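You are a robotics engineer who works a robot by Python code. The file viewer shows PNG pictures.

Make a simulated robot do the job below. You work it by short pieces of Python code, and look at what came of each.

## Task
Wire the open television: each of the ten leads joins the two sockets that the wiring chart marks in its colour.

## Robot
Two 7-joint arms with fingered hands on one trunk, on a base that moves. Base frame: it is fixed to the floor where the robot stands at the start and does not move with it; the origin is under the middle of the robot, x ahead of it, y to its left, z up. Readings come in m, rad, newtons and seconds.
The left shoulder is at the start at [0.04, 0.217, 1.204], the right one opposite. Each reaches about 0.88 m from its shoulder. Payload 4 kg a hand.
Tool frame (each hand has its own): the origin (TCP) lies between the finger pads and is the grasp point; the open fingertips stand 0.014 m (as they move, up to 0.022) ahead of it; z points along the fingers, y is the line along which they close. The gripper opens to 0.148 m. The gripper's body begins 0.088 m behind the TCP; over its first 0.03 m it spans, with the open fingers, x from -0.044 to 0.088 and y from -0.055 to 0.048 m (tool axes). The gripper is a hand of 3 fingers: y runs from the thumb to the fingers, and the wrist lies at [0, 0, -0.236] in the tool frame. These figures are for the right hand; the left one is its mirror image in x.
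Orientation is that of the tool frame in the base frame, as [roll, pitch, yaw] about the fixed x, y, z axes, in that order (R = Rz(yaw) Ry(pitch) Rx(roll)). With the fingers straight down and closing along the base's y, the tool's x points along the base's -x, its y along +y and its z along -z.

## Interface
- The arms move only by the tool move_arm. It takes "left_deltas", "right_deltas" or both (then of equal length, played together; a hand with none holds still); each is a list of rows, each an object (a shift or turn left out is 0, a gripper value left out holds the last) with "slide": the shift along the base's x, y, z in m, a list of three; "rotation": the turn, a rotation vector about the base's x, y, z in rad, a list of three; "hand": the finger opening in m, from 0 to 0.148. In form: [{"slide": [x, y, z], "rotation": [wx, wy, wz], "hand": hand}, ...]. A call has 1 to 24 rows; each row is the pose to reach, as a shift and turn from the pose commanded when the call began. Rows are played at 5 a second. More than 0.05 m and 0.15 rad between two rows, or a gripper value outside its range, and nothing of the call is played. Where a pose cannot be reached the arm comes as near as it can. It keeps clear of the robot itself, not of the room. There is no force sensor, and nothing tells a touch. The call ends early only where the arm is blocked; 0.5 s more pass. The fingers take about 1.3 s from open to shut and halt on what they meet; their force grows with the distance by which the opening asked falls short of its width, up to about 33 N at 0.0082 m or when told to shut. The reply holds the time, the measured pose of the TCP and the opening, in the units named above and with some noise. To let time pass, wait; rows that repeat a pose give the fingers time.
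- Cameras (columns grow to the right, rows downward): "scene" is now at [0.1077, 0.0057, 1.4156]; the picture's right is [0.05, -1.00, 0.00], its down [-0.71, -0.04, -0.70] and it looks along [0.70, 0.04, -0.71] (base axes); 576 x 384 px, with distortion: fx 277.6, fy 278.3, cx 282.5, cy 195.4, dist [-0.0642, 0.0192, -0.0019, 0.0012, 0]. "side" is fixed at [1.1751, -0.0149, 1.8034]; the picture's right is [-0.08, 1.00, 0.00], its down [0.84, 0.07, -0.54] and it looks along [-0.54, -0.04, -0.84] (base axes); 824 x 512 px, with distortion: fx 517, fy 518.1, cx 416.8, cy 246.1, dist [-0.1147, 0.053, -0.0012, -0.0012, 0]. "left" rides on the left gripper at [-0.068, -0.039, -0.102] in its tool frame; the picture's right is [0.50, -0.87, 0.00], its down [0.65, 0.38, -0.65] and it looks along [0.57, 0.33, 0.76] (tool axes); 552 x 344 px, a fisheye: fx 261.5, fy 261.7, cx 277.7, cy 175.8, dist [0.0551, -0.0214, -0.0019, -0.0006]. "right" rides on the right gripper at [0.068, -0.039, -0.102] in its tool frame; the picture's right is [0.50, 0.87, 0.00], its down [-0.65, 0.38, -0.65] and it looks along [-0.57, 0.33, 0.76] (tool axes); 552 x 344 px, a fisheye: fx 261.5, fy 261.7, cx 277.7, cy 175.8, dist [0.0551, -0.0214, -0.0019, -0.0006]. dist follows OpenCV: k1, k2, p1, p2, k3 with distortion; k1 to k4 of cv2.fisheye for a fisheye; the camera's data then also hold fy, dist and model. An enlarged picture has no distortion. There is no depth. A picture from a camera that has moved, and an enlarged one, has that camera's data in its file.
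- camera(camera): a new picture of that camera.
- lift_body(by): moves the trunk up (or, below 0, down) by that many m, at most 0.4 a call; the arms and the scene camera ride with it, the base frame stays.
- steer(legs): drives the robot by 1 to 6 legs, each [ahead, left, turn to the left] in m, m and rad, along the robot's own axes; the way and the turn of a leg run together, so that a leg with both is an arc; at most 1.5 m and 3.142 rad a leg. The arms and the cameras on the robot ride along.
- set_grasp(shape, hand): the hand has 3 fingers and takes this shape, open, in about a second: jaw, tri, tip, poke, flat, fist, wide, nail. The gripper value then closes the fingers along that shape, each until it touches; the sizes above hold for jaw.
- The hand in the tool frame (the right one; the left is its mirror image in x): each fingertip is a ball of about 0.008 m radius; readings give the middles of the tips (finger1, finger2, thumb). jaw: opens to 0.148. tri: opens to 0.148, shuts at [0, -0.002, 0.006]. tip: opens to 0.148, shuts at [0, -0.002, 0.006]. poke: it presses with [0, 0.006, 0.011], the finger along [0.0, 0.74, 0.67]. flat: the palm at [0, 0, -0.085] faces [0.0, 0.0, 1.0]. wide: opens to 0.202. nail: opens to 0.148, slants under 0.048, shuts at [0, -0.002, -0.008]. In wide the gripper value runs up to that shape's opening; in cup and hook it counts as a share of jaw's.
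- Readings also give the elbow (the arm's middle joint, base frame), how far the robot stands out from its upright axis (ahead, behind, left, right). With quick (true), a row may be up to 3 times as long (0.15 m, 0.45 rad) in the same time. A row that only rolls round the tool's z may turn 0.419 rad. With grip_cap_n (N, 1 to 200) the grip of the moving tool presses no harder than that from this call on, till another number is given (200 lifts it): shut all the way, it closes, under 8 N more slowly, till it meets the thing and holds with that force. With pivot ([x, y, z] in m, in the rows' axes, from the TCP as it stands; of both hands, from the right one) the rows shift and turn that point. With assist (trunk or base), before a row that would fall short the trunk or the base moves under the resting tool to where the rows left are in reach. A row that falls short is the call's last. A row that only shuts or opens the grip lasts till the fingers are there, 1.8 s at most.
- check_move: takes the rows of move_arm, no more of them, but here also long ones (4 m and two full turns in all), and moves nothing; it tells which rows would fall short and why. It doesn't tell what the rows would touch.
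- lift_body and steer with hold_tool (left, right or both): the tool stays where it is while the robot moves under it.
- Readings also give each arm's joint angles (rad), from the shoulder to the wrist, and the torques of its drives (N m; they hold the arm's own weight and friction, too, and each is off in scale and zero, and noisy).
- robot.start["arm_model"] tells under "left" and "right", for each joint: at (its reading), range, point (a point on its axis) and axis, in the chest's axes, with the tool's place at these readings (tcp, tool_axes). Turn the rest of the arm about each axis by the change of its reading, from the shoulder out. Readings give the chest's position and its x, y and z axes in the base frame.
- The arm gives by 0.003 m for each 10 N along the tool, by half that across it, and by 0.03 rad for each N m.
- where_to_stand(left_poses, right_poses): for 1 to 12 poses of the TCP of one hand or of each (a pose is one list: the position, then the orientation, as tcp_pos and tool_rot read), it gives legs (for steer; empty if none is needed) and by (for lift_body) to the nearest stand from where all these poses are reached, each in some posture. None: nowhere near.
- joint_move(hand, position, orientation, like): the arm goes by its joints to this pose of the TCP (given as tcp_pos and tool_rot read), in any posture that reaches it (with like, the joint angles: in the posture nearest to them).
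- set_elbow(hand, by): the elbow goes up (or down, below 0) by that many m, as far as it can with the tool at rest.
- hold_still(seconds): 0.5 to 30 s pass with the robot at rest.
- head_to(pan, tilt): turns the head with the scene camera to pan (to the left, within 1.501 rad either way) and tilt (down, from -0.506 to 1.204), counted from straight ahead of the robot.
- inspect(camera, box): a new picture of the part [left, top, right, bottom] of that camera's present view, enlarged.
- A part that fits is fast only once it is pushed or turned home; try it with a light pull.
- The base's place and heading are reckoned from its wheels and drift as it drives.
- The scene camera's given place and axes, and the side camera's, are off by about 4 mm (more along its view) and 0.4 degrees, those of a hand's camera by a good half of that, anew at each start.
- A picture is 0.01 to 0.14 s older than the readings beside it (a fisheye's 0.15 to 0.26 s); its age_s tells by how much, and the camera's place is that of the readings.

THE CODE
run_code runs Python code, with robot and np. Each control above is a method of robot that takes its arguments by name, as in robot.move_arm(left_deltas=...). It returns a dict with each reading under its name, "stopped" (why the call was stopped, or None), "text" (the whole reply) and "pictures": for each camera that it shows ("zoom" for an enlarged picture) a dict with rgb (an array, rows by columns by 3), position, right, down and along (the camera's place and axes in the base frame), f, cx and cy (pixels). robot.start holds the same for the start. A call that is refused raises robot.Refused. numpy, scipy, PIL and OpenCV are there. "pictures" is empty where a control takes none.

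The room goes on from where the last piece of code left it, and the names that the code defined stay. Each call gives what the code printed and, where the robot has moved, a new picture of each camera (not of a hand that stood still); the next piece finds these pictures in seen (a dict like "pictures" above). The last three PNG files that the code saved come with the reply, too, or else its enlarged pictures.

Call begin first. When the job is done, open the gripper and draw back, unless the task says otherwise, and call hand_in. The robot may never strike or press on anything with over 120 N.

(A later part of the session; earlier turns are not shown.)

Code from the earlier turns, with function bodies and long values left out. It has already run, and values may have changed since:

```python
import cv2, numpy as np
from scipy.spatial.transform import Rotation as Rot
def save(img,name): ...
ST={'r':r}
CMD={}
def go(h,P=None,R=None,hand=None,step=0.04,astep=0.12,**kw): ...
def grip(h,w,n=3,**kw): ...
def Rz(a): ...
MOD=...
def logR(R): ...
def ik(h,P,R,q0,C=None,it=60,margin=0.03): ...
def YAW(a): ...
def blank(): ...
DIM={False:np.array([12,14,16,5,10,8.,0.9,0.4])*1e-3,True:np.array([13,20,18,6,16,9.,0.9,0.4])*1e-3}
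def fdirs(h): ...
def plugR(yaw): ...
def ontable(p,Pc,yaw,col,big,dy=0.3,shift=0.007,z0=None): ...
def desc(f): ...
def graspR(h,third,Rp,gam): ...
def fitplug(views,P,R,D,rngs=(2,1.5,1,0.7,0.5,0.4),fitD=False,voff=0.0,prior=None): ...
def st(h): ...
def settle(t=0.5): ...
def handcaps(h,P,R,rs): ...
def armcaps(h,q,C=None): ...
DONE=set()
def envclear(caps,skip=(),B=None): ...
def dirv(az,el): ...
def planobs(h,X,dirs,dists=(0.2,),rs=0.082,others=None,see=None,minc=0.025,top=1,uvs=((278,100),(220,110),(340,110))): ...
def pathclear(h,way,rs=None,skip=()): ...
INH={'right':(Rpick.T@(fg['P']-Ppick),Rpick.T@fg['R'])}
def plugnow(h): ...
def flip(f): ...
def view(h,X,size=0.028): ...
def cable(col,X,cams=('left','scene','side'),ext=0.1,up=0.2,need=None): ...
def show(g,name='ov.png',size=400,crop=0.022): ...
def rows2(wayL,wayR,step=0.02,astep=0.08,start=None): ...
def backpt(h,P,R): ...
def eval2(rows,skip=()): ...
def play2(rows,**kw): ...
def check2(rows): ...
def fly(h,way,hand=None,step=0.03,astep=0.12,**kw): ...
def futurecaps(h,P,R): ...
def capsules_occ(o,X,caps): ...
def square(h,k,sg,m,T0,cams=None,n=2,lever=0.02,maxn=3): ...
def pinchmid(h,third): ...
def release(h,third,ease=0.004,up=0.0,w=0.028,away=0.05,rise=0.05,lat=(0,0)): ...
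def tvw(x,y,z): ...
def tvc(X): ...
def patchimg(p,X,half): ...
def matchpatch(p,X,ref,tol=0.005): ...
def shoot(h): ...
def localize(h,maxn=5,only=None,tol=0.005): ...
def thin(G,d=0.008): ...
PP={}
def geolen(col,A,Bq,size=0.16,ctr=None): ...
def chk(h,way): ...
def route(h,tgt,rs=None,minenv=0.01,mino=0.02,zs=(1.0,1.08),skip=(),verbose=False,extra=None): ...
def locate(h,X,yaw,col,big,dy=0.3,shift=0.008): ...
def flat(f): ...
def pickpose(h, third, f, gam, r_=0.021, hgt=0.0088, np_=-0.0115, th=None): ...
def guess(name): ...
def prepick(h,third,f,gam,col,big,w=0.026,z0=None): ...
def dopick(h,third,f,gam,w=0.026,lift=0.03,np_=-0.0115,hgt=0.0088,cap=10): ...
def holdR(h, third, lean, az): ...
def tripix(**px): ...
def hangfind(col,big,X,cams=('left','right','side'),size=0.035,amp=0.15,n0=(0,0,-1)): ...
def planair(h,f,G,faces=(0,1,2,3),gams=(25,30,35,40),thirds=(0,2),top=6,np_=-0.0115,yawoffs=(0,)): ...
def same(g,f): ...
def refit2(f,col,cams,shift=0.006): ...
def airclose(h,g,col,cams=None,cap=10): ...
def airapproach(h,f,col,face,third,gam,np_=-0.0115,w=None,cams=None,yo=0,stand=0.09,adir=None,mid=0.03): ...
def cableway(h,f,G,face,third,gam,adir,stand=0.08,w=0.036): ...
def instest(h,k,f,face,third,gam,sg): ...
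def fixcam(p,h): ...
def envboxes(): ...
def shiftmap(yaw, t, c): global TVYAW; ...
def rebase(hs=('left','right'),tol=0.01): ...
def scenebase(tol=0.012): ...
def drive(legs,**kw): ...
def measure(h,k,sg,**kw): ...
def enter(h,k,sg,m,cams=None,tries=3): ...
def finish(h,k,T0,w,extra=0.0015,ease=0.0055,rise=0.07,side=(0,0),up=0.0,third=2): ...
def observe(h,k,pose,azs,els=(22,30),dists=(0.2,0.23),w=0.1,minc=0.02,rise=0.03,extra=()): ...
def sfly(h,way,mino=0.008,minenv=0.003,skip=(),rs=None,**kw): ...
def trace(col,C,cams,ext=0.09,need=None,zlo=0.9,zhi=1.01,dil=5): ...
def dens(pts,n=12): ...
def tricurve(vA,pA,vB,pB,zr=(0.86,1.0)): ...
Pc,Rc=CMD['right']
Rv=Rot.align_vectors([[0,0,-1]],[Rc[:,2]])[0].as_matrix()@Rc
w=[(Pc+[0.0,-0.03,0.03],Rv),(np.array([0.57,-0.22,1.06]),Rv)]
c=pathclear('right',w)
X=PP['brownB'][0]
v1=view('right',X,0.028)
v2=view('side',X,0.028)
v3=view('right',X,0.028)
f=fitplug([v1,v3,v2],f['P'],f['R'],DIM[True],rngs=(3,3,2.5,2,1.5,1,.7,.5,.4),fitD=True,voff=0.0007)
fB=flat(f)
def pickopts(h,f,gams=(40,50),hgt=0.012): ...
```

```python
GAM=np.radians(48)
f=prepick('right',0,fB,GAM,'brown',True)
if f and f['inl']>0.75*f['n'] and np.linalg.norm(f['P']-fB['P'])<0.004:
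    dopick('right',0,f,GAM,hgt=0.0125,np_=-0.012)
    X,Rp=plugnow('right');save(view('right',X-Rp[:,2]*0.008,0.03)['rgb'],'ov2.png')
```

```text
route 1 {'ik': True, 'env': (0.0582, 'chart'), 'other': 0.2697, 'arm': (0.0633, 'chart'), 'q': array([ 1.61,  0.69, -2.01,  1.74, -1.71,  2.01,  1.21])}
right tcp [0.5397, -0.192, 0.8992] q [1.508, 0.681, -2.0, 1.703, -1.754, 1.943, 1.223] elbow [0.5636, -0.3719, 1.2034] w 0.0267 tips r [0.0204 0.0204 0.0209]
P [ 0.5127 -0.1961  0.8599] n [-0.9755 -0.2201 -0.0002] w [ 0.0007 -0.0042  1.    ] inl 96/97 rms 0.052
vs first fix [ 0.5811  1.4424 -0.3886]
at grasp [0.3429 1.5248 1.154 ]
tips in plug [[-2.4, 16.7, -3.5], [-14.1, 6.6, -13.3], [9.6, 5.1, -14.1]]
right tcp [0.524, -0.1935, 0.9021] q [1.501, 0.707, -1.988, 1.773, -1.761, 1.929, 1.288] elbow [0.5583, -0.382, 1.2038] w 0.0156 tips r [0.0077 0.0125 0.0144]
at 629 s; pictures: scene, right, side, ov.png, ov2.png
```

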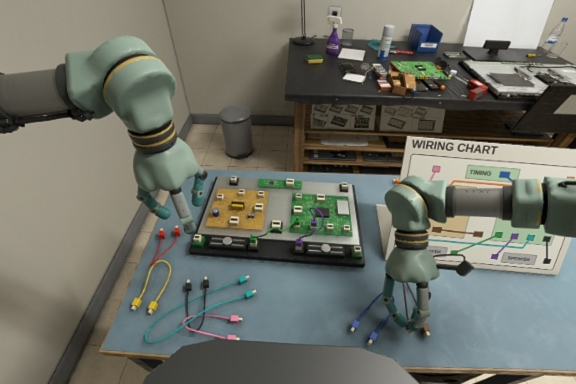

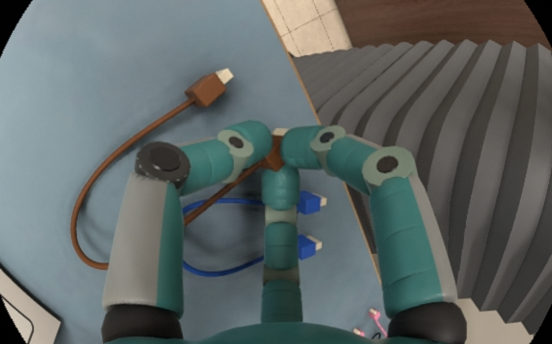

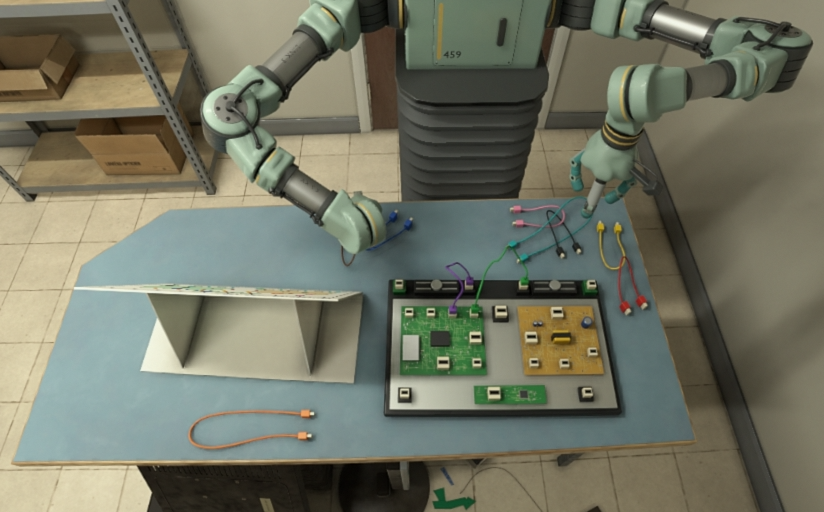

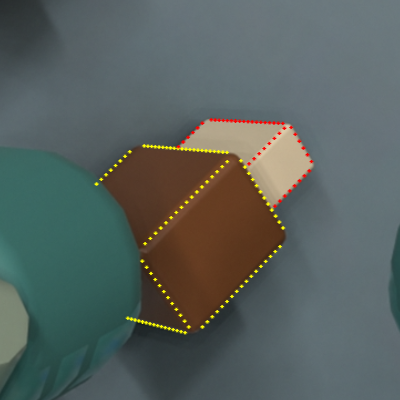

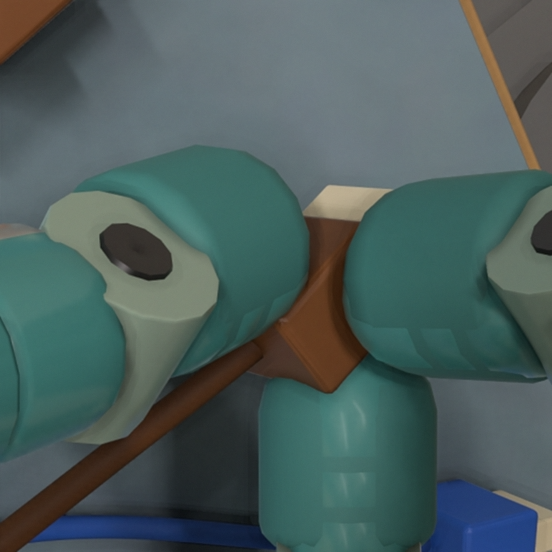

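```python
def downR(h,third,lean,az):
    # hand leans toward azimuth az, third finger on the upper side (as in a table pick)
    return graspR(h,third,plugR(az+np.pi),np.pi/2-lean)
Rh=downR('right',0,np.radians(50),np.radians(-85))
way=[(np.array([0.54,-0.2,1.0]),CMD['right'][1]),(np.array([0.55,-0.18,1.12]),downR('right',0,np.radians(40),np.radians(-40))),(np.array([0.58,-0.12,1.22]),Rh),(np.array([0.63,0.02,1.23]),Rh)]
print(chk('right',way))
sfly('right',way,step=0.015,astep=0.1);st('right')
Xh=np.array([0.63,0.0,1.05])
def lookat(h,Xh,azs,w=0.12):
    o=planobs(h,Xh,[dirv(np.radians(a),np.radians(e)) for a in azs for e in(5,15)],dists=(0.26,),minc=0.04,rs=w/2+0.008,uvs=((278,110),),top=4)
    for t in o:
        way=route(h,t,rs=w/2+0.008,zs=(1.08,))
        if way: grip(h,w,n=2);return fly(h,way)
lookat('left',Xh,(-80,-65));settle(2.0);blank()
```

```text
every row is in reach
right tcp [0.6296, 0.0204, 1.2296] q [2.334, 0.71, -2.157, 1.922, -0.586, 0.812, 3.037] elbow [0.4908, -0.3914, 1.4248] w 0.0144 tips r [0.0077 0.0125 0.0144]
route 1 {'ik': True, 'env': (0.1558, 'plug_green2'), 'other': 0.0846, 'arm': (0.2404, 'table'), 'q': array([ 1.22,  0.93, -1.09,  2.36, -2.06,  1.08,  1.28])}
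at 649 s; pictures: scene, right, left, side, blank.png
```

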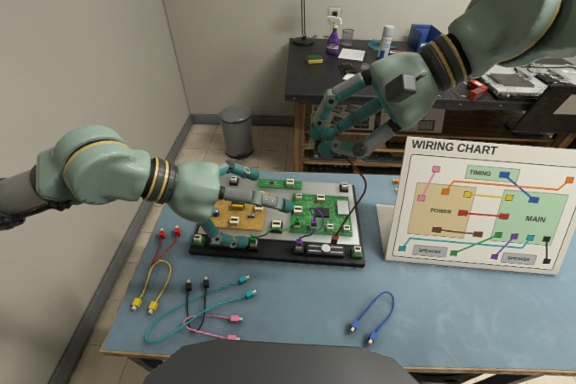

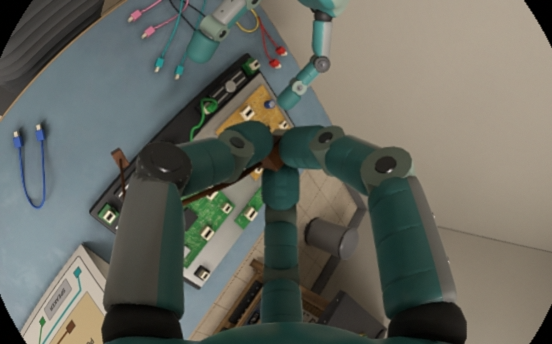

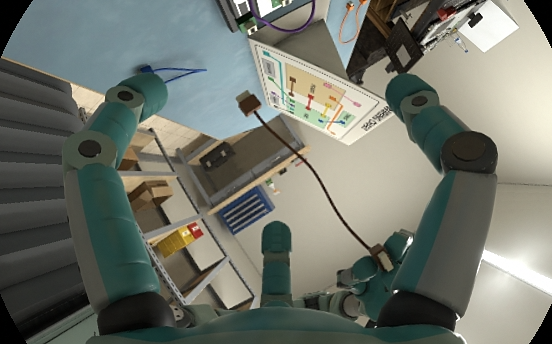

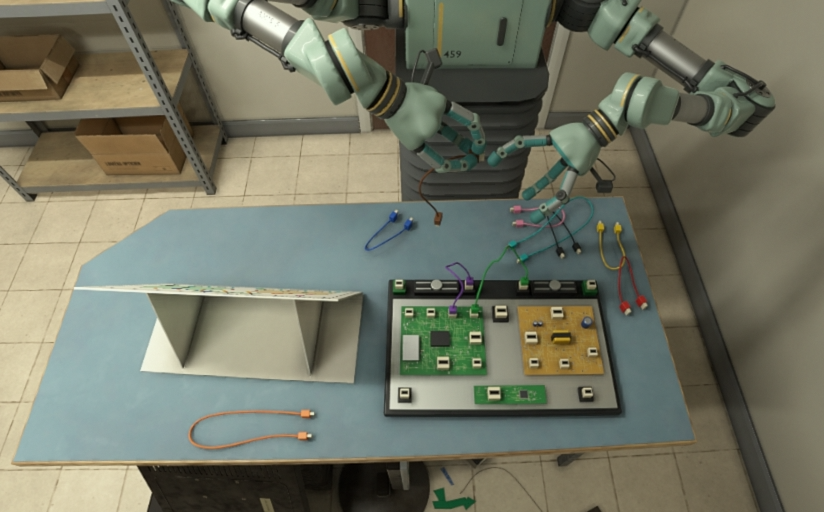

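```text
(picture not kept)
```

```python
X=tripix(side=(438,218),left=(247,103),scene=(335,238),right=(118,157))
ff=hangfind('brown',True,X,cams=('left','side'))
if ff['R'][1,1]<0: ff=flip(ff)
G=thin(cable('brown',ff['P'],cams=('left','scene','side'),ext=0.07,up=0.2,need=3));print(np.round((G-ff['P'])*1000).astype(int).tolist(),plugnow('right')[0]-ff['P'])
o=planair('left',ff,G,gams=(20,30))
```

```text
tri [ 0.607  -0.0237  1.02  ] [1.  2.  2.4 1.5]
P [ 0.6077 -0.0228  1.0143] n [-0.0711  0.0668 -0.9952] w [-0.9829  0.165   0.0813] inl 183/216 rms 0.048 [ 0.031   0.1885  0.1901 -0.0303 -0.1889 -0.1895]
[[22, -34, 118], [22, -33, 129], [23, -33, 105], [21, -31, 138], [19, -28, 144], [20, -27, 91], [17, -23, 80], [18, -23, 152], [13, -18, 69], [17, -17, 159], [17, -13, 164], [6, -5, 9], [6, -4, 0], [-4, -3, 6], [-1, -2, -2], [0, -3, 17], [1, -2, 25], [-7, 0, 0], [-7, 1, 13], [10, 0, 6], [3, 2, 4], [7, 2, 13], [-6, 4, 5], [-2, 4, 13], [1, 3, 20], [0, 3, 26], [10, 2, 0], [-8, 5, 15], [0, 4, 0], [6, 4, 10], [17, 13, 188], [16, 55, 196], [24, 56, 196]] [0.0185 0.0561 0.2031]
{'face': 0, 'third': 0, 'gam': 30, 'yo': 0, 'az': 170, 'cable': 0.027, 'other': 0.023, 'mg': np.float64(0.13), 'q7': np.float64(2.01), 'q6': np.float64(2.13)}
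{'face': 0, 'third': 2, 'gam': 30, 'yo': 0, 'az': 170, 'cable': 0.027, 'other': 0.023, 'mg': np.float64(0.41), 'q7': np.float64(-1.83), 'q6': np.float64(1.66)}
at 649 s; pictures: ov.png
```

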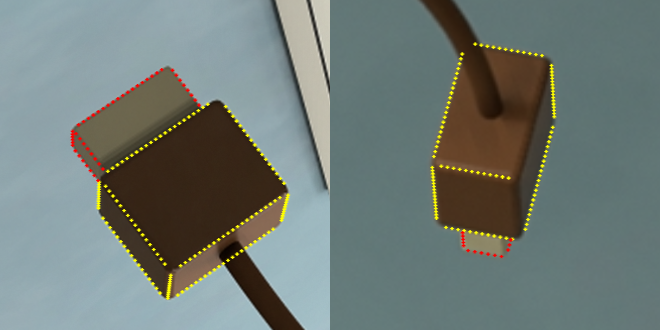

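```python
def movehang(h,f,col,d,yaw,cams):
    Pc,Rc=CMD[h];c=f['P'];Rm=Rz(yaw);tgt=(c+Rm@(Pc-c)+d,Rm@Rc);t=chk(h,[tgt]);print(t)
    if not t.startswith('every'): return None
    c_=pathclear(h,[tgt]);print(c_)
    if c_['other']<0.02 or c_['env'][0]<0.02: return None
    fly(h,[tgt],step=0.008,astep=0.05);settle(2.5)
    g=dict(f);g['P']=f['P']+d;g['R']=Rm@f['R'];g=refit2(g,col,cams,shift=0.008);show(g,size=330);return g
g=movehang('right',ff,'brown',np.array([0.045,0.01,0.01]),-0.35,('left','side'))
if g:
    G=(G-ff['P'])@Rz(-0.35).T+g['P'];ff=g;o=planair('left',ff,G,gams=(20,25,30))
```

```text
every row is in reach
{'ik': True, 'env': (0.1971, 'chart'), 'other': 0.1001, 'arm': (0.2706, 'chart'), 'q': array([ 2.56,  0.51, -2.53,  1.9 , -0.08,  0.5 ,  2.97])}
P [ 0.6504 -0.0126  1.025 ] n [-0.0519  0.0863 -0.9949] w [-0.8618  0.4995  0.0883] inl 171/222 rms 0.057 [ 0.1  0.   0.2 -0.1 -0.  -0.2]
{'face': 0, 'third': 0, 'gam': 30, 'yo': 0, 'az': 150, 'cable': 0.026, 'other': 0.022, 'mg': np.float64(0.31), 'q7': np.float64(1.62), 'q6': np.float64(1.83)}
{'face': 0, 'third': 2, 'gam': 30, 'yo': 0, 'az': 150, 'cable': 0.026, 'other': 0.022, 'mg': np.float64(0.53), 'q7': np.float64(-2.3), 'q6': np.float64(1.43)}
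at 654 s; pictures: scene, right, side, ov.png
```

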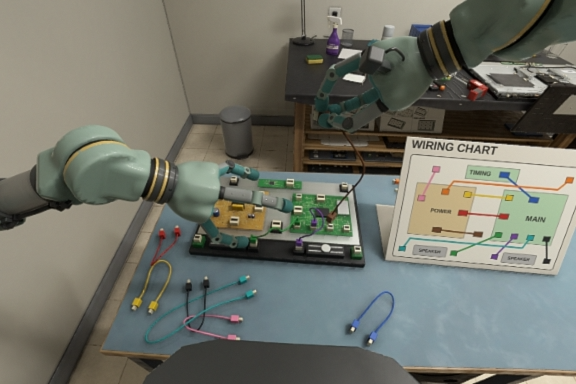

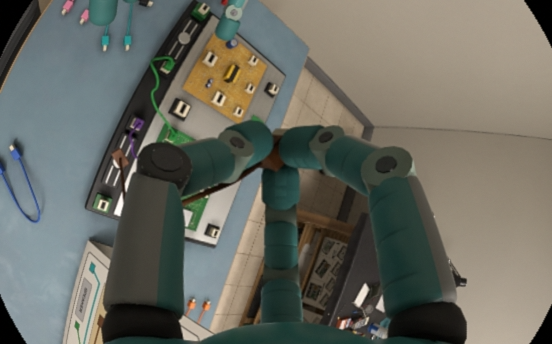

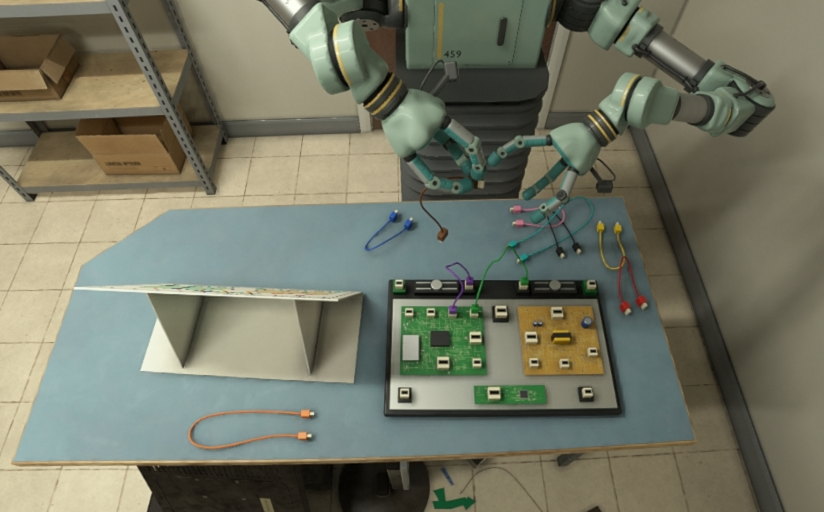

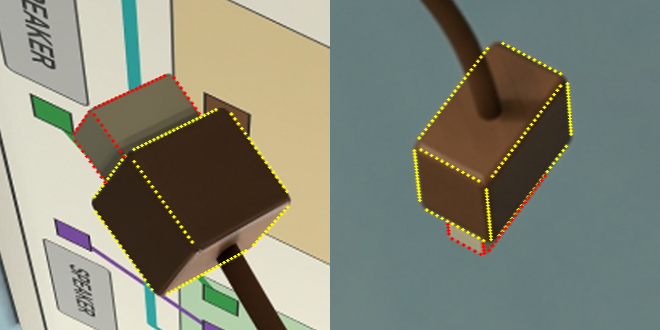

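```python
import inspect as _i
import types
names=[n for n,v in list(globals().items()) if isinstance(v,types.FunctionType) and not n.startswith('_')]
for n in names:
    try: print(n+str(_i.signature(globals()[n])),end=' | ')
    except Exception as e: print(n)
print()
print(ff.keys(), ff['P'], ff['R'].round(2), G.round(3) if hasattr(G,'round') else G)
print(CMD, INH)
print(DIM, DONE)
ims=[robot.camera(camera=c)['pictures'][c]['rgb'] for c in ('scene','side','left')]
from PIL import Image
for i,im in enumerate(ims): Image.fromarray(np.asarray(im).astype(np.uint8)).save(f'now{i}.png')
```

```text
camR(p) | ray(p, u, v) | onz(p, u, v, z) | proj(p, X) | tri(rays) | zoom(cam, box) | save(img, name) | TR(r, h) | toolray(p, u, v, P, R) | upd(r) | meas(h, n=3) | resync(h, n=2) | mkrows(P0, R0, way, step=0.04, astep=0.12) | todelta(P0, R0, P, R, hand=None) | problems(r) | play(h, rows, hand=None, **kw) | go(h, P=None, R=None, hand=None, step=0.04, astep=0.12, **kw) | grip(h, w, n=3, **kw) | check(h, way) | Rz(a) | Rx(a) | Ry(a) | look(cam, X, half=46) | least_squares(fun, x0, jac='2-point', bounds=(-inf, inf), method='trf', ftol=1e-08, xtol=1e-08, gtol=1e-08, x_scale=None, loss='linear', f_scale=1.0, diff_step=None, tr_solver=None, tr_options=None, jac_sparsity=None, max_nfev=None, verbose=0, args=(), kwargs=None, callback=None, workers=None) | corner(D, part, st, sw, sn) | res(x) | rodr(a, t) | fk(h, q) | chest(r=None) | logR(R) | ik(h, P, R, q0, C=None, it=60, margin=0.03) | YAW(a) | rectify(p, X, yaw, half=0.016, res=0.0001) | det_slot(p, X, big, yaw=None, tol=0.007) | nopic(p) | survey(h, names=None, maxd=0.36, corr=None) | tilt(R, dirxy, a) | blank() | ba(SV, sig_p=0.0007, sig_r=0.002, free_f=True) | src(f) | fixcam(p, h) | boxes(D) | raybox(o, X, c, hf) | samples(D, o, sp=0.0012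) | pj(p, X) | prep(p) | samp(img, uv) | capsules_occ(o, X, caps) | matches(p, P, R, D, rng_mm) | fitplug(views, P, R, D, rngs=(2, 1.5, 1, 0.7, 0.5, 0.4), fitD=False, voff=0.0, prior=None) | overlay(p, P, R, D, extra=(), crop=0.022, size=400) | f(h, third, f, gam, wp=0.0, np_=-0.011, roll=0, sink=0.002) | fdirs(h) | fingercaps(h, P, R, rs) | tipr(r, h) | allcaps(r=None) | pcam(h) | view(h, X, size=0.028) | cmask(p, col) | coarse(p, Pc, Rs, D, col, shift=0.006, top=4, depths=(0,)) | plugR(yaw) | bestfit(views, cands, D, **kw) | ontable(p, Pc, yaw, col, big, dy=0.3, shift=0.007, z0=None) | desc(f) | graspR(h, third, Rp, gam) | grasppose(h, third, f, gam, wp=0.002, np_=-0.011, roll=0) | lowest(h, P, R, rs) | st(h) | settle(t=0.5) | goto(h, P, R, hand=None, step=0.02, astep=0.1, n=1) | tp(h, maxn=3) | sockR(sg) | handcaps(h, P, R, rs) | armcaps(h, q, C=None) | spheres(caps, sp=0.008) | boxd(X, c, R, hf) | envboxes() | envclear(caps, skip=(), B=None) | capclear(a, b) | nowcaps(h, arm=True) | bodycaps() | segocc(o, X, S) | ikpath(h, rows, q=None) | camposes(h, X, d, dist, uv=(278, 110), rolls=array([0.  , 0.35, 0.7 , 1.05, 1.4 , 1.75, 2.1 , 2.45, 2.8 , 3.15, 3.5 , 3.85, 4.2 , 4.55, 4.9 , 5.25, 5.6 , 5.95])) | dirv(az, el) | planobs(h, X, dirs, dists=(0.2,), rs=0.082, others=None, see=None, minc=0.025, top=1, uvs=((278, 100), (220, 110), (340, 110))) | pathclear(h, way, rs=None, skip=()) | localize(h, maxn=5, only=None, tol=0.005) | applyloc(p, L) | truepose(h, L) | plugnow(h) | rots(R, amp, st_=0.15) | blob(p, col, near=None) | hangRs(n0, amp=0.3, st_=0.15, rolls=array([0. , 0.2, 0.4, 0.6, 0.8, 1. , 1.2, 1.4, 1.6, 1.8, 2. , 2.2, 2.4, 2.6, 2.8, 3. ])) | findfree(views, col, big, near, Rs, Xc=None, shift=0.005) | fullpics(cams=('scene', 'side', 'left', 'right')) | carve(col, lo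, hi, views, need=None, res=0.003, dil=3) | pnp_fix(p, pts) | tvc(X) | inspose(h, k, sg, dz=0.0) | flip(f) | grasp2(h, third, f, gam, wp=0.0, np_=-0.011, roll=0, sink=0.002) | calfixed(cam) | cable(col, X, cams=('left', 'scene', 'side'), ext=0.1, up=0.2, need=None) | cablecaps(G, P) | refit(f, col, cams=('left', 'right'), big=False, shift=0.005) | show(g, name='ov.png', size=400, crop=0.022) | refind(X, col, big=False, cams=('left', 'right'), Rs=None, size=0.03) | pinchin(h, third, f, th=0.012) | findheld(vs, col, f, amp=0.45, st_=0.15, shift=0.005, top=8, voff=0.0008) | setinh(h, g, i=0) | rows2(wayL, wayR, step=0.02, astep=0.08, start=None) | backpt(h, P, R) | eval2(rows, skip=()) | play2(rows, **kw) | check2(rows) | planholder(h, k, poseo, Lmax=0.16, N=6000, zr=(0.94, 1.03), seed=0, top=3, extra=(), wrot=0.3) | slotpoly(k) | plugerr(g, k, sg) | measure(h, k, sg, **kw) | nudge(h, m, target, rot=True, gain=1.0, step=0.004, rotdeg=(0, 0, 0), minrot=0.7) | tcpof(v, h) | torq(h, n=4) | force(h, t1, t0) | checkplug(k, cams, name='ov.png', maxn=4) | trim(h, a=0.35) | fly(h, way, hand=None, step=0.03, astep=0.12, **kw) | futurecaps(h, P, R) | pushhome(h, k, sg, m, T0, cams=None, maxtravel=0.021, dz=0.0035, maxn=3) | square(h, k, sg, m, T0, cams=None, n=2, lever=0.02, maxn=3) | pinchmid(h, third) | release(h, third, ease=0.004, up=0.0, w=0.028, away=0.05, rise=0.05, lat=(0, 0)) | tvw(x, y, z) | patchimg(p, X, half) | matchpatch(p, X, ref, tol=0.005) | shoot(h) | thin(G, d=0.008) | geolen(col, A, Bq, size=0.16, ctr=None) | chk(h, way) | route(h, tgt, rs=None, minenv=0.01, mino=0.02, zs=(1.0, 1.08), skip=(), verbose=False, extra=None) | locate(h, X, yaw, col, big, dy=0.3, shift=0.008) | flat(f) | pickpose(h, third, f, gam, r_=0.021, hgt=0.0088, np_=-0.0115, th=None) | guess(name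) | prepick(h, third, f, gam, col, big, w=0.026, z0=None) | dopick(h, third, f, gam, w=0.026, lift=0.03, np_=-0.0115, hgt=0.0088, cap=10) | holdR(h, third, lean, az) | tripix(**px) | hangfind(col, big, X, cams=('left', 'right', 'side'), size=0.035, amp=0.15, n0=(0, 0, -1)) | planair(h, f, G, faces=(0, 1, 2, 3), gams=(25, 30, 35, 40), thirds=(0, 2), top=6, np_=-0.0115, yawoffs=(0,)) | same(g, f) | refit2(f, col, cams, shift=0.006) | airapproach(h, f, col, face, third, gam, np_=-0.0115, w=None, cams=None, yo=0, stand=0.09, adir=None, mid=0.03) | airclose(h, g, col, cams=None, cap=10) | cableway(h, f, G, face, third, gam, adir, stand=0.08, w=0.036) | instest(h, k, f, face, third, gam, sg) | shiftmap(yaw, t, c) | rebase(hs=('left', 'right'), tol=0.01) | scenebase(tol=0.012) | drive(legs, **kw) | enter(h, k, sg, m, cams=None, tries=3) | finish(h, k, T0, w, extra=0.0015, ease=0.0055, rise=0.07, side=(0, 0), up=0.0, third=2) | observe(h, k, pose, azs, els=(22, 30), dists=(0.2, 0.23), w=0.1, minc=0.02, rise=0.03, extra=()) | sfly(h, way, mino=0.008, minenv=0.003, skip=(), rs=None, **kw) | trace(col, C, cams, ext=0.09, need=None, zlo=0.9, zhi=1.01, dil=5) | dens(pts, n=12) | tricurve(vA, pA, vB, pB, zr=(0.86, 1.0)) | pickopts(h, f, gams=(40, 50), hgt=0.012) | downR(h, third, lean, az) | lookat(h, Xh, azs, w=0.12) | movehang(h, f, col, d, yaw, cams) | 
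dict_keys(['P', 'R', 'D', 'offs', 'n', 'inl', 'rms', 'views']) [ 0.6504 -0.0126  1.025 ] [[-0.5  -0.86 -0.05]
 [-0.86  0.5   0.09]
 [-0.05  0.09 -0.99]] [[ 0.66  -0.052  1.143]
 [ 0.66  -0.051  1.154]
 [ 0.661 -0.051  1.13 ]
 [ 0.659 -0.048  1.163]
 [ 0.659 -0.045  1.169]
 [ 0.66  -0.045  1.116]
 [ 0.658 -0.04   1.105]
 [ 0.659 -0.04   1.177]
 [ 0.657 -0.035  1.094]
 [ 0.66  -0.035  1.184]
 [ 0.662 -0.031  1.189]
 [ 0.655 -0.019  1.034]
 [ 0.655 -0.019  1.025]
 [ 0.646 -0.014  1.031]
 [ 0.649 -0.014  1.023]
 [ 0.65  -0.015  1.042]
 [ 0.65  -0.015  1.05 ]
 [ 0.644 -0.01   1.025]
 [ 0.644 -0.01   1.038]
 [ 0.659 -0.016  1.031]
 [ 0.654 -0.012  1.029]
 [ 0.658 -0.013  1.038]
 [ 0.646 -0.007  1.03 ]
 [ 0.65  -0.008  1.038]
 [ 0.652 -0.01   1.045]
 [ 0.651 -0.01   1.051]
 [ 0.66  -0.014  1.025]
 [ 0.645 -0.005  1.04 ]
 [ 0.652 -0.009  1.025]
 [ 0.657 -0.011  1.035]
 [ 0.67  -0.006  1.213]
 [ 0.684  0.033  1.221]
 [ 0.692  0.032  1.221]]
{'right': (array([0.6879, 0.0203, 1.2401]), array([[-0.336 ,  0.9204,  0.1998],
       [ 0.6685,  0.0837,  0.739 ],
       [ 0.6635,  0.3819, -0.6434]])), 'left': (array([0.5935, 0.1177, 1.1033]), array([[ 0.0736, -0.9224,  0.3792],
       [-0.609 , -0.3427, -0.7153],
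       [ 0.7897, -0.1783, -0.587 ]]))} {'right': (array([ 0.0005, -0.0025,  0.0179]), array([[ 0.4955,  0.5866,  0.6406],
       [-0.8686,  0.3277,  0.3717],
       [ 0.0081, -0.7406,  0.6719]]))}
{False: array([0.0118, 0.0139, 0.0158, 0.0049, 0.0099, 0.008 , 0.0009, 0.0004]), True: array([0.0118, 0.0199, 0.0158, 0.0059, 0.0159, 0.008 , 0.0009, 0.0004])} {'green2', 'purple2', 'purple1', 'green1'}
at 654 s; pictures: now0.png, now1.png, now2.png
```

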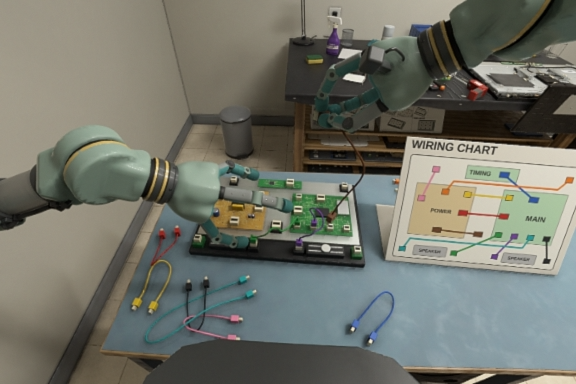

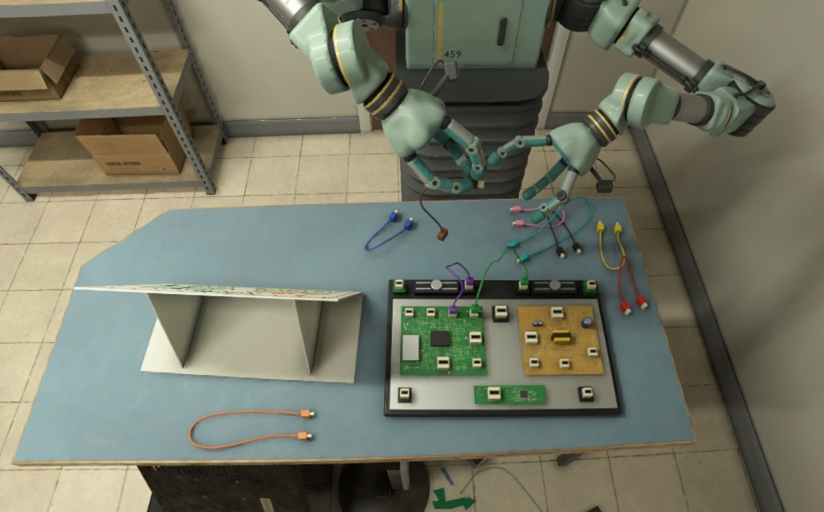

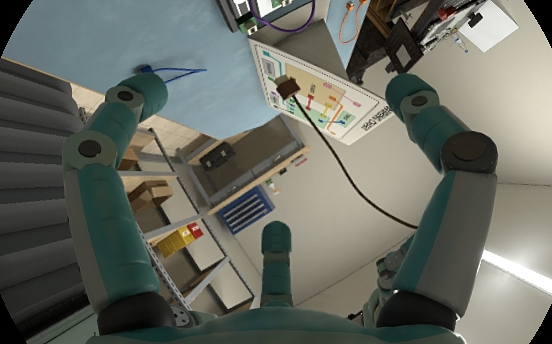

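```python
import dis
def globs(fn):
    out=set()
    def rec(co):
        for ins in dis.get_instructions(co):
            if ins.opname in('LOAD_GLOBAL',): out.add(ins.argval)
        for c in co.co_consts:
            if hasattr(c,'co_code'): rec(c)
    rec(fn.__code__);return out
import builtins
allg=set()
for n_ in names:
    fn=globals()[n_]
    if fn.__module__ and 'scipy' in fn.__module__: continue
    allg|=globs(fn)
print(sorted(x for x in allg if not hasattr(builtins,x) and not isinstance(globals().get(x),types.FunctionType)))
g=airapproach('left',ff,'brown',0,0,np.radians(30),cams=('left','side'))
st('left')
```

```text
['BIG', 'CMD', 'CT', 'DIM', 'DONE', 'FT', 'HE', 'HID', 'HUE', 'INH', 'Image', 'MAP', 'MOD', 'OTHER', 'PATCH', 'PC', 'PP', 'PV', 'R0', 'RD', 'Rot', 'SOCK', 'ST', 'TVYAW', 'VA', 'ZT', '_i', 'cv2', 'names', 'np', 'obs', 'robot', 'seen']
route 1 {'ik': True, 'env': (0.1449, 'plug_purple2'), 'other': 0.0944, 'arm': (0.2451, 'table'), 'q': array([ 1.59,  0.29, -1.49,  2.33, -2.57,  1.94,  1.8 ])}
P [ 0.6518 -0.0133  1.0262] n [-0.045   0.0956 -0.9944] w [-0.8611  0.501   0.0871] inl 148/182 rms 0.057 [ 0.1  0.2  0.1 -0.1 -0.2 -0.1]
P [ 0.6514 -0.0136  1.0257] n [-0.0439  0.1006 -0.994 ] w [-0.8583  0.5054  0.0891] inl 187/239 rms 0.050 [ 0.  -0.   0.2 -0.   0.  -0.2]
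pinch error (side, out, down) [-0.1  1.2 -1.1]
left tcp [0.6441, -0.0103, 1.0405] q [1.573, 0.185, -1.501, 2.002, -2.541, 1.829, 1.637] elbow [0.5542, 0.3115, 1.2376] w 0.0333 tips r [0.0252 0.0251 0.0253]
at 664 s; pictures: scene, left, side, ov.png
```

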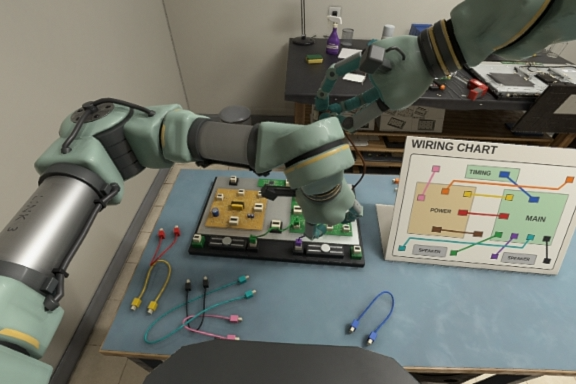

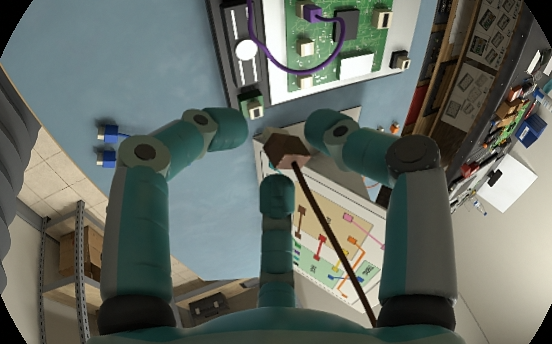

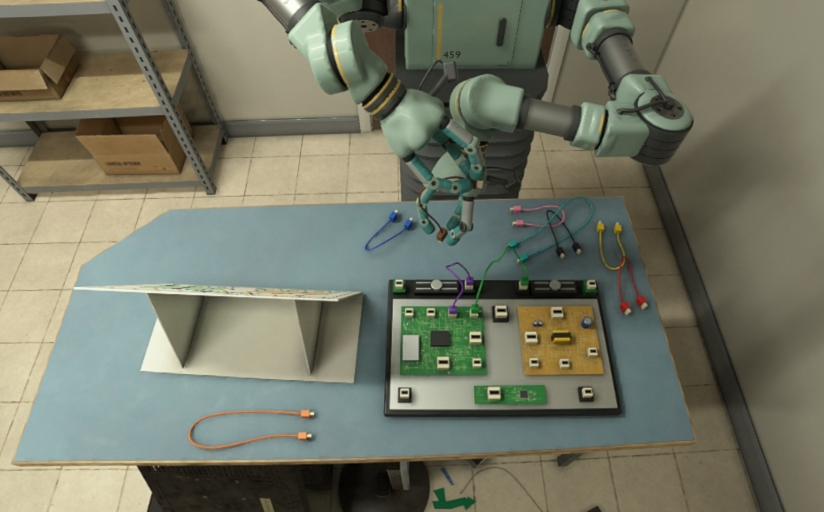

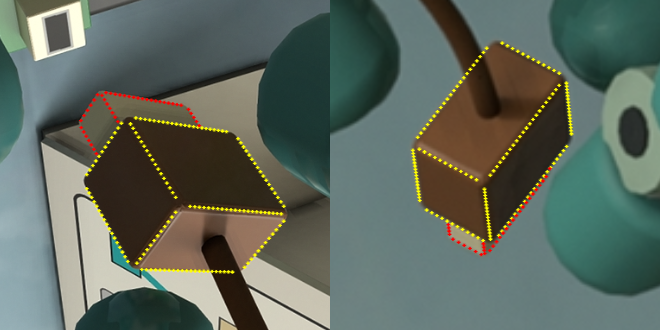

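```python
gL=airclose('left',g,'brown',cams=('left','side'))
st('left');st('right')
print(INH['left'])
```

```text
0.0079
P [ 0.6549 -0.0173  1.0244] n [ 0.1166 -0.0136 -0.9931] w [-0.8693  0.4822 -0.1087] inl 78/126 rms 0.067 [ 0.1749 -0.0271 -0.051  -0.089  -0.078   0.0068]
z in plug [ 0.0038 -0.3208  0.9471] tips [[-1.7, 14.1, -11.2], [12.0, 2.9, -13.8], [-10.9, 3.8, -12.7]]
left tcp [0.6442, -0.0103, 1.0405] q [1.573, 0.185, -1.501, 2.002, -2.541, 1.829, 1.637] elbow [0.5542, 0.3115, 1.2376] w 0.0074 tips r [0.0049 0.0152 0.0106]
right tcp [0.687, 0.018, 1.2398] q [2.574, 0.531, -2.522, 1.922, -0.12, 0.487, 3.019] elbow [0.454, -0.3453, 1.4942] w 0.0157 tips r [0.0078 0.0125 0.0144]
(array([ 0.005 , -0.0012,  0.02  ]), array([[ 0.5249, -0.8056, -0.2749],
       [ 0.8512,  0.4981,  0.1653],
       [ 0.0038, -0.3208,  0.9471]]))
at 667 s; pictures: scene, left, side, ov.png
```

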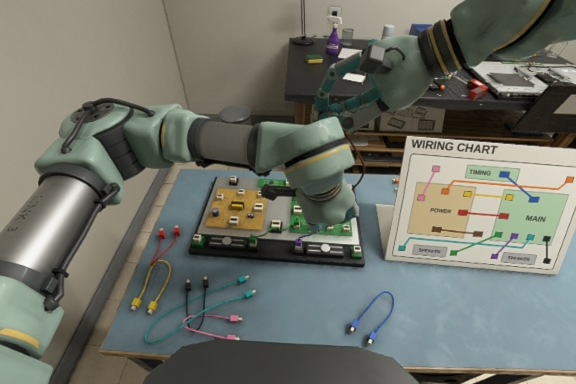

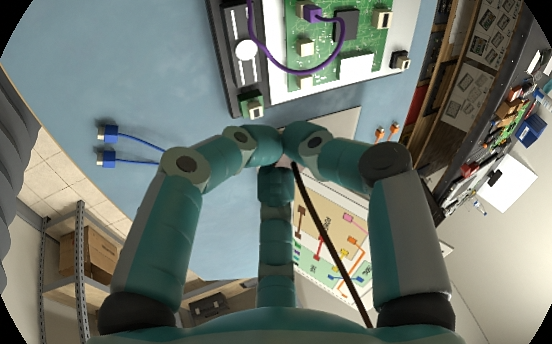

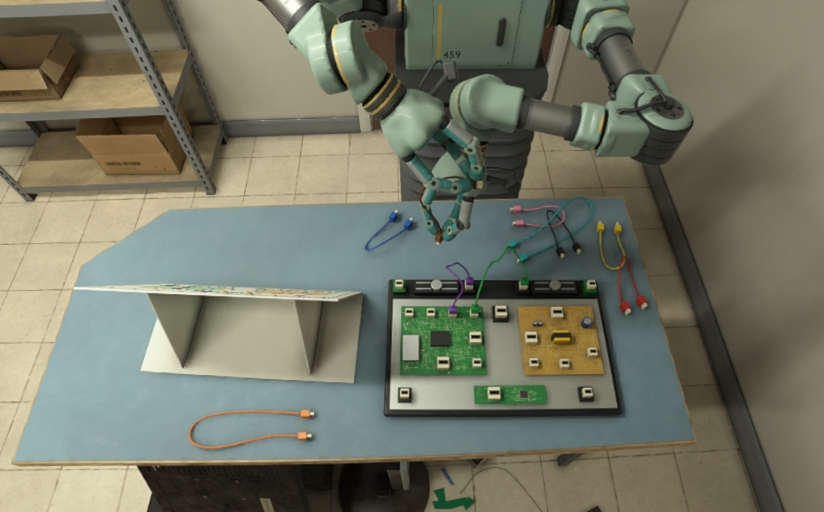

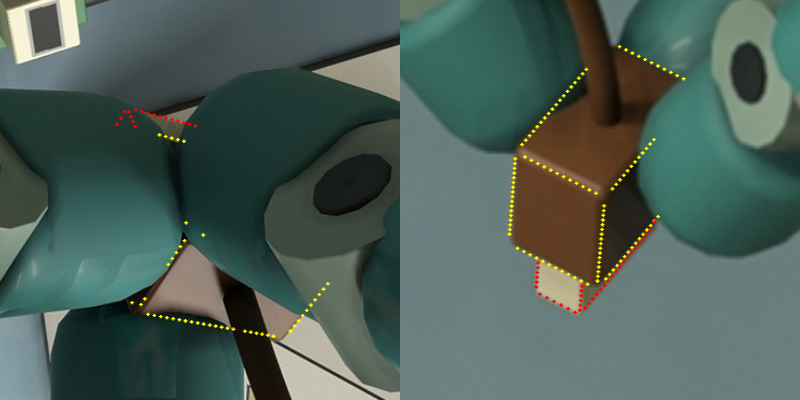

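```python
def consts(fn):
    out=[]
    def rec(co):
        out.append((co.co_name,co.co_names,[c for c in co.co_consts if not hasattr(c,'co_code')]))
        for c in co.co_consts:
            if hasattr(c,'co_code'): rec(c)
    rec(fn.__code__);return out
for fn in (holdR,downR,rows2,eval2,play2,check2,backpt,planair,instest,dirv,lookat): print(consts(fn))
print(downR('left',0,np.radians(55),np.radians(90)).round(2),downR('left',0,55,90).round(2))
print(fdirs('left'),fdirs('right'))
print(backpt('left',*CMD['left']),backpt('right',*CMD['right']))
```

```text
[('holdR', ('np', 'array', 'cos', 'sin', 'graspR', 'cross', 'T'), [None, 0, (0, 0, -1.0)])]
[('downR', ('graspR', 'plugR', 'np', 'pi'), [None, 2])]
[('rows2', ('dict', 'CMD', 'zip', 'logR', 'T', 'max', 'int', 'np', 'ceil', 'linalg', 'norm', 'array', 'range', 'append', 'cv2', 'Rodrigues'), [None, 'left', 'right', ('left', 'right'), 1, 0, -1])]
[('eval2', ('envboxes', 'OTHER', 'tipr', 'ST', 'dict', 'ikpath', 'handcaps', 'min', 'envclear', 'round', 'capclear', 'bodycaps', 'all', 'max', 'float', 'np', 'linalg', 'norm', 'backpt', 'armcaps'), [None, 'r', (9, ''), 9, 0, ('env', 'hands', 'dist', 'arm', 'body'), 2, -1, 'env', 'body', 3, 'hands', 'left', 'right', 4, 'dist', 1, 'ik', 'q', 'arm', ('B',)]), ('<genexpr>', ('INH',), [None])]
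[('play2', ('range', 'len', 'upd', 'robot', 'move_arm', 'OTHER', 'todelta', 'CMD', 'problems', 'print', 'resync'), [None, 0, 20, '_deltas', -1, 'stopped', '!!', 'left', 'right', False, True, ()])]
[('check2', ('max', 'len', 'robot', 'check_move', 'OTHER', 'todelta', 'CMD', 'split'), [None, 1, 20, -1, '_deltas', 'text', '\n', 0, 2, ()])]
[('backpt', ('INH',), [None, 0, 1, 2, 0.016])]
[('planair', ('np', 'linalg', 'norm', 'nowcaps', 'OTHER', 'array', 'ST', 'TR', 'envboxes', 'dict', 'Rz', 'grasp2', 'radians', 'pi', 'handcaps', 'capclear', 'bodycaps', 'envclear', 'copy', 'abs', 'ik', 'min', 'MOD', 'armcaps', 'append', 'round', 'degrees', 'arctan2', 'print'), [None, 'P', 1, ('axis',), 0.035, 0.002, 'r', '_joint angles', 'R', 2, ('np_', 'roll'), 0.025, ('B',), 0, (0, 2.1, -2.1, 4.2, -4.2), 6, 3, 'rng', 0.012, 0.03, 0.02, 5, ('face', 'third', 'gam', 'yo', 'az', 'cable', 'other', 'mg', 'q7', 'q6'), 40])]
[('instest', ('dict', 'SOCK', 'sockR', 'grasp2', 'np', 'pi', 'array', 'ST', 'copy', 'clip', 'ik', 'append', 'range', 'print', 'round', 'degrees', 'arctan2', 'fdirs', 'envclear', 'handcaps'), [None, 'P', 'R', -0.0105, 2, ('np_', 'roll'), 'r', '_joint angles', (0, 2.1, -2.1), 6, -2.9, 2.9, 'D', 3, 0.006, 0.866, 'third az', 1, -1, ('skip',), 0, 'no ik'])]
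[('dirv', ('np', 'array', 'cos', 'sin'), [None])]
[('lookat', ('planobs', 'dirv', 'np', 'radians', 'route', 'grip', 'fly'), [None, (5, 15), (0.26,), 0.04, 2, 0.008, ((278, 110),), 4, ('dists', 'minc', 'rs', 'uvs', 'top'), (1.08,), ('rs', 'zs'), ('n',)])]
[[ 0.5   0.87 -0.  ]
 [ 0.5  -0.29 -0.82]
 [-0.71  0.41 -0.57]] [[ 0.44  0.78 -0.45]
 [ 0.24  0.38  0.89]
 [ 0.87 -0.5  -0.02]]
[[-0.866  0.5    0.   ]
 [ 0.866  0.5    0.   ]
 [ 0.    -1.     0.   ]] [[ 0.866  0.5    0.   ]
 [-0.866  0.5    0.   ]
 [ 0.    -1.     0.   ]]
[ 0.6535 -0.017   1.0401] [0.6848 0.0183 1.2258]
at 667 s; pictures: none, as the robot has not moved
```

```python
RL0=CMD['left'][1];PL0=CMD['left'][0];PR0,RR0=CMD['right']
def slerp(Ra,Rb,t):
    return cv2.Rodrigues(logR(Rb@Ra.T)*t)[0]@Ra
res_=[]
for az in (60,90,120):
  for lean in (50,60):
    RLt=downR('left',0,np.radians(lean),np.radians(az))
    for dy in (0.0,):
        wL=[(np.array([0.655,0.05,1.07]),slerp(RL0,RLt,0.3)),(np.array([0.67,0.09,1.15]),slerp(RL0,RLt,0.7)),(np.array([0.68,0.10,1.24]),RLt)]
        wR=[(np.array([0.688,-0.03,1.22]),RR0),(np.array([0.688,-0.05,1.17]),RR0),(np.array([0.688,-0.01,1.10]),RR0)]
        rows=rows2(wL,wR);e=eval2(rows)
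        print(az,lean,np.degrees(np.linalg.norm(logR(RLt@RL0.T))).round(),e)
```

```text
60 50 114.0 {'env': (0.1187, 'chart'), 'hands': 0.016, 'dist': 0.184, 'arm': (0.2717, 'teal2'), 'body': 0.176, 'ikleft': True, 'qleft': array([ 1.63,  0.32, -1.05,  1.01, -1.8 ,  2.38,  2.1 ]), 'ikright': False, 'qright': array([ 2.56,  0.53, -2.54,  1.91, -0.09,  0.5 ,  2.97])}
60 60 119.0 {'env': (0.1188, 'chart'), 'hands': 0.0148, 'dist': 0.184, 'arm': (0.271, 'teal2'), 'body': 0.177, 'ikleft': True, 'qleft': array([ 1.56,  0.33, -1.  ,  0.97, -1.69,  2.35,  2.1 ]), 'ikright': False, 'qright': array([ 2.56,  0.53, -2.54,  1.91, -0.09,  0.5 ,  2.97])}
90 50 135.0 {'env': (0.1187, 'chart'), 'hands': 0.0199, 'dist': 0.184, 'arm': (0.2494, 'teal2'), 'body': 0.175, 'ikleft': True, 'qleft': array([ 1.36,  0.4 , -0.6 ,  1.53, -2.04,  2.11,  2.97]), 'ikright': False, 'qright': array([ 2.56,  0.52, -2.54,  1.91, -0.09,  0.49,  2.97])}
90 60 139.0 {'env': (0.1188, 'chart'), 'hands': 0.0195, 'dist': 0.185, 'arm': (0.2117, 'teal2'), 'body': 0.175, 'ikleft': True, 'qleft': array([ 1.23,  0.37, -0.44,  1.56, -2.02,  2.06,  2.97]), 'ikright': False, 'qright': array([ 2.56,  0.52, -2.54,  1.91, -0.09,  0.49,  2.97])}
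120 50 159.0 {'env': (0.1187, 'chart'), 'hands': 0.0243, 'dist': 0.185, 'arm': (0.1729, 'teal2'), 'body': 0.172, 'ikleft': False, 'qleft': array([ 1.16,  0.22, -0.28,  1.89, -2.83,  2.54,  2.97]), 'ikright': False, 'qright': array([ 2.56,  0.52, -2.54,  1.91, -0.08,  0.49,  2.97])}
120 60 160.0 {'env': (0.1188, 'chart'), 'hands': 0.0241, 'dist': 0.185, 'arm': (0.1425, 'teal2'), 'body': 0.173, 'ikleft': False, 'qleft': array([ 1.04,  0.15, -0.1 ,  1.95, -2.83,  2.49,  2.97]), 'ikright': False, 'qright': array([ 2.56,  0.52, -2.54,  1.91, -0.08,  0.49,  2.97])}
at 667 s; pictures: none, as the robot has not moved
```

```python
for az in (60,72):
  RLt=downR('left',0,np.radians(52),np.radians(az))
  for ro in (-1.0,1.0):
        RRt=RR0@Rz(ro)
        wL=[(np.array([0.655,0.055,1.07]),slerp(RL0,RLt,0.3)),(np.array([0.67,0.10,1.15]),slerp(RL0,RLt,0.7)),(np.array([0.68,0.10,1.24]),RLt)]
        wR=[(np.array([0.688,-0.04,1.22]),slerp(RR0,RRt,0.4)),(np.array([0.685,-0.06,1.16]),slerp(RR0,RRt,0.8)),(np.array([0.675,-0.0,1.09]),RRt)]
        rows=rows2(wL,wR);e=eval2(rows)
        print(az,ro,e, check2(rows))
        print('  plug n',(RRt@INH['right'][1])[:,2].round(2))
```

```text
60 -1.0 {'env': (0.1223, 'plug_purple2'), 'hands': 0.0205, 'dist': 0.183, 'arm': (0.185, 'chart'), 'body': 0.174, 'ikleft': True, 'qleft': array([ 1.61,  0.32, -1.04,  1.  , -1.77,  2.37,  2.1 ]), 'ikright': True, 'qright': array([ 2.22,  0.66, -2.48,  2.08, -0.59,  0.12,  2.36])} ['every row is in reach', 'left fingertips at the last pose, as now bent (base frame): [[0.676, 0.095, 1.242], [0.692, 0.094, 1.231], [0.671, 0.104, 1.233]]']
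  plug n [-0.4   0.91 -0.12]
60 1.0 {'env': (0.1223, 'plug_purple2'), 'hands': 0.0184, 'dist': 0.183, 'arm': (0.2712, 'chart'), 'body': 0.176, 'ikleft': True, 'qleft': array([ 1.61,  0.32, -1.04,  1.  , -1.77,  2.37,  2.1 ]), 'ikright': False, 'qright': array([ 2.55,  0.53, -2.54,  1.9 , -0.06,  0.51,  2.97])} ['right hand would fall short: row 2, 3, 4, 5, 6, 7, 8, 9, 10, 11, 12, 13, 14, 15 (row 2: joint 3, 7 at its end (1 is at the shoulder); short by 0.009 m and 0.052 rad; another posture of the arm reaches the last pose; with assist the robot looks for a place from which the rows are in reach)', 'left fingertips at the last pose, as now bent (base frame): [[0.676, 0.095, 1.242], [0.692, 0.094, 1.231], [0.671, 0.104, 1.233]]']
  plug n [ 0.8   0.58 -0.13]
72 -1.0 {'env': (0.1222, 'plug_purple2'), 'hands': 0.0212, 'dist': 0.184, 'arm': (0.185, 'chart'), 'body': 0.174, 'ikleft': True, 'qleft': array([ 1.49,  0.38, -0.82,  1.23, -1.84,  2.21,  2.5 ]), 'ikright': True, 'qright': array([ 2.22,  0.65, -2.48,  2.08, -0.59,  0.12,  2.36])} ['every row is in reach', 'left fingertips at the last pose, as now bent (base frame): [[0.677, 0.094, 1.242], [0.693, 0.096, 1.231], [0.671, 0.102, 1.233]]']
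  plug n [-0.4   0.91 -0.12]
72 1.0 {'env': (0.1222, 'plug_purple2'), 'hands': 0.0198, 'dist': 0.184, 'arm': (0.2685, 'teal2'), 'body': 0.175, 'ikleft': True, 'qleft': array([ 1.49,  0.38, -0.82,  1.23, -1.84,  2.21,  2.5 ]), 'ikright': False, 'qright': array([ 2.55,  0.53, -2.54,  1.9 , -0.06,  0.51,  2.97])} ['right hand would fall short: row 2, 3, 4, 5, 6, 7, 8, 9, 10, 11, 12, 13, 14, 15, 16 (row 2: joint 3, 7 at its end (1 is at the shoulder); short by 0.006 m and 0.035 rad; another posture of the arm reaches the last pose; with assist the robot looks for a place from which the rows are in reach)', 'left fingertips at the last pose, as now bent (base frame): [[0.677, 0.094, 1.242], [0.693, 0.096, 1.231], [0.671, 0.102, 1.233]]']
  plug n [ 0.8   0.58 -0.13]
at 667 s; pictures: scene, side
```

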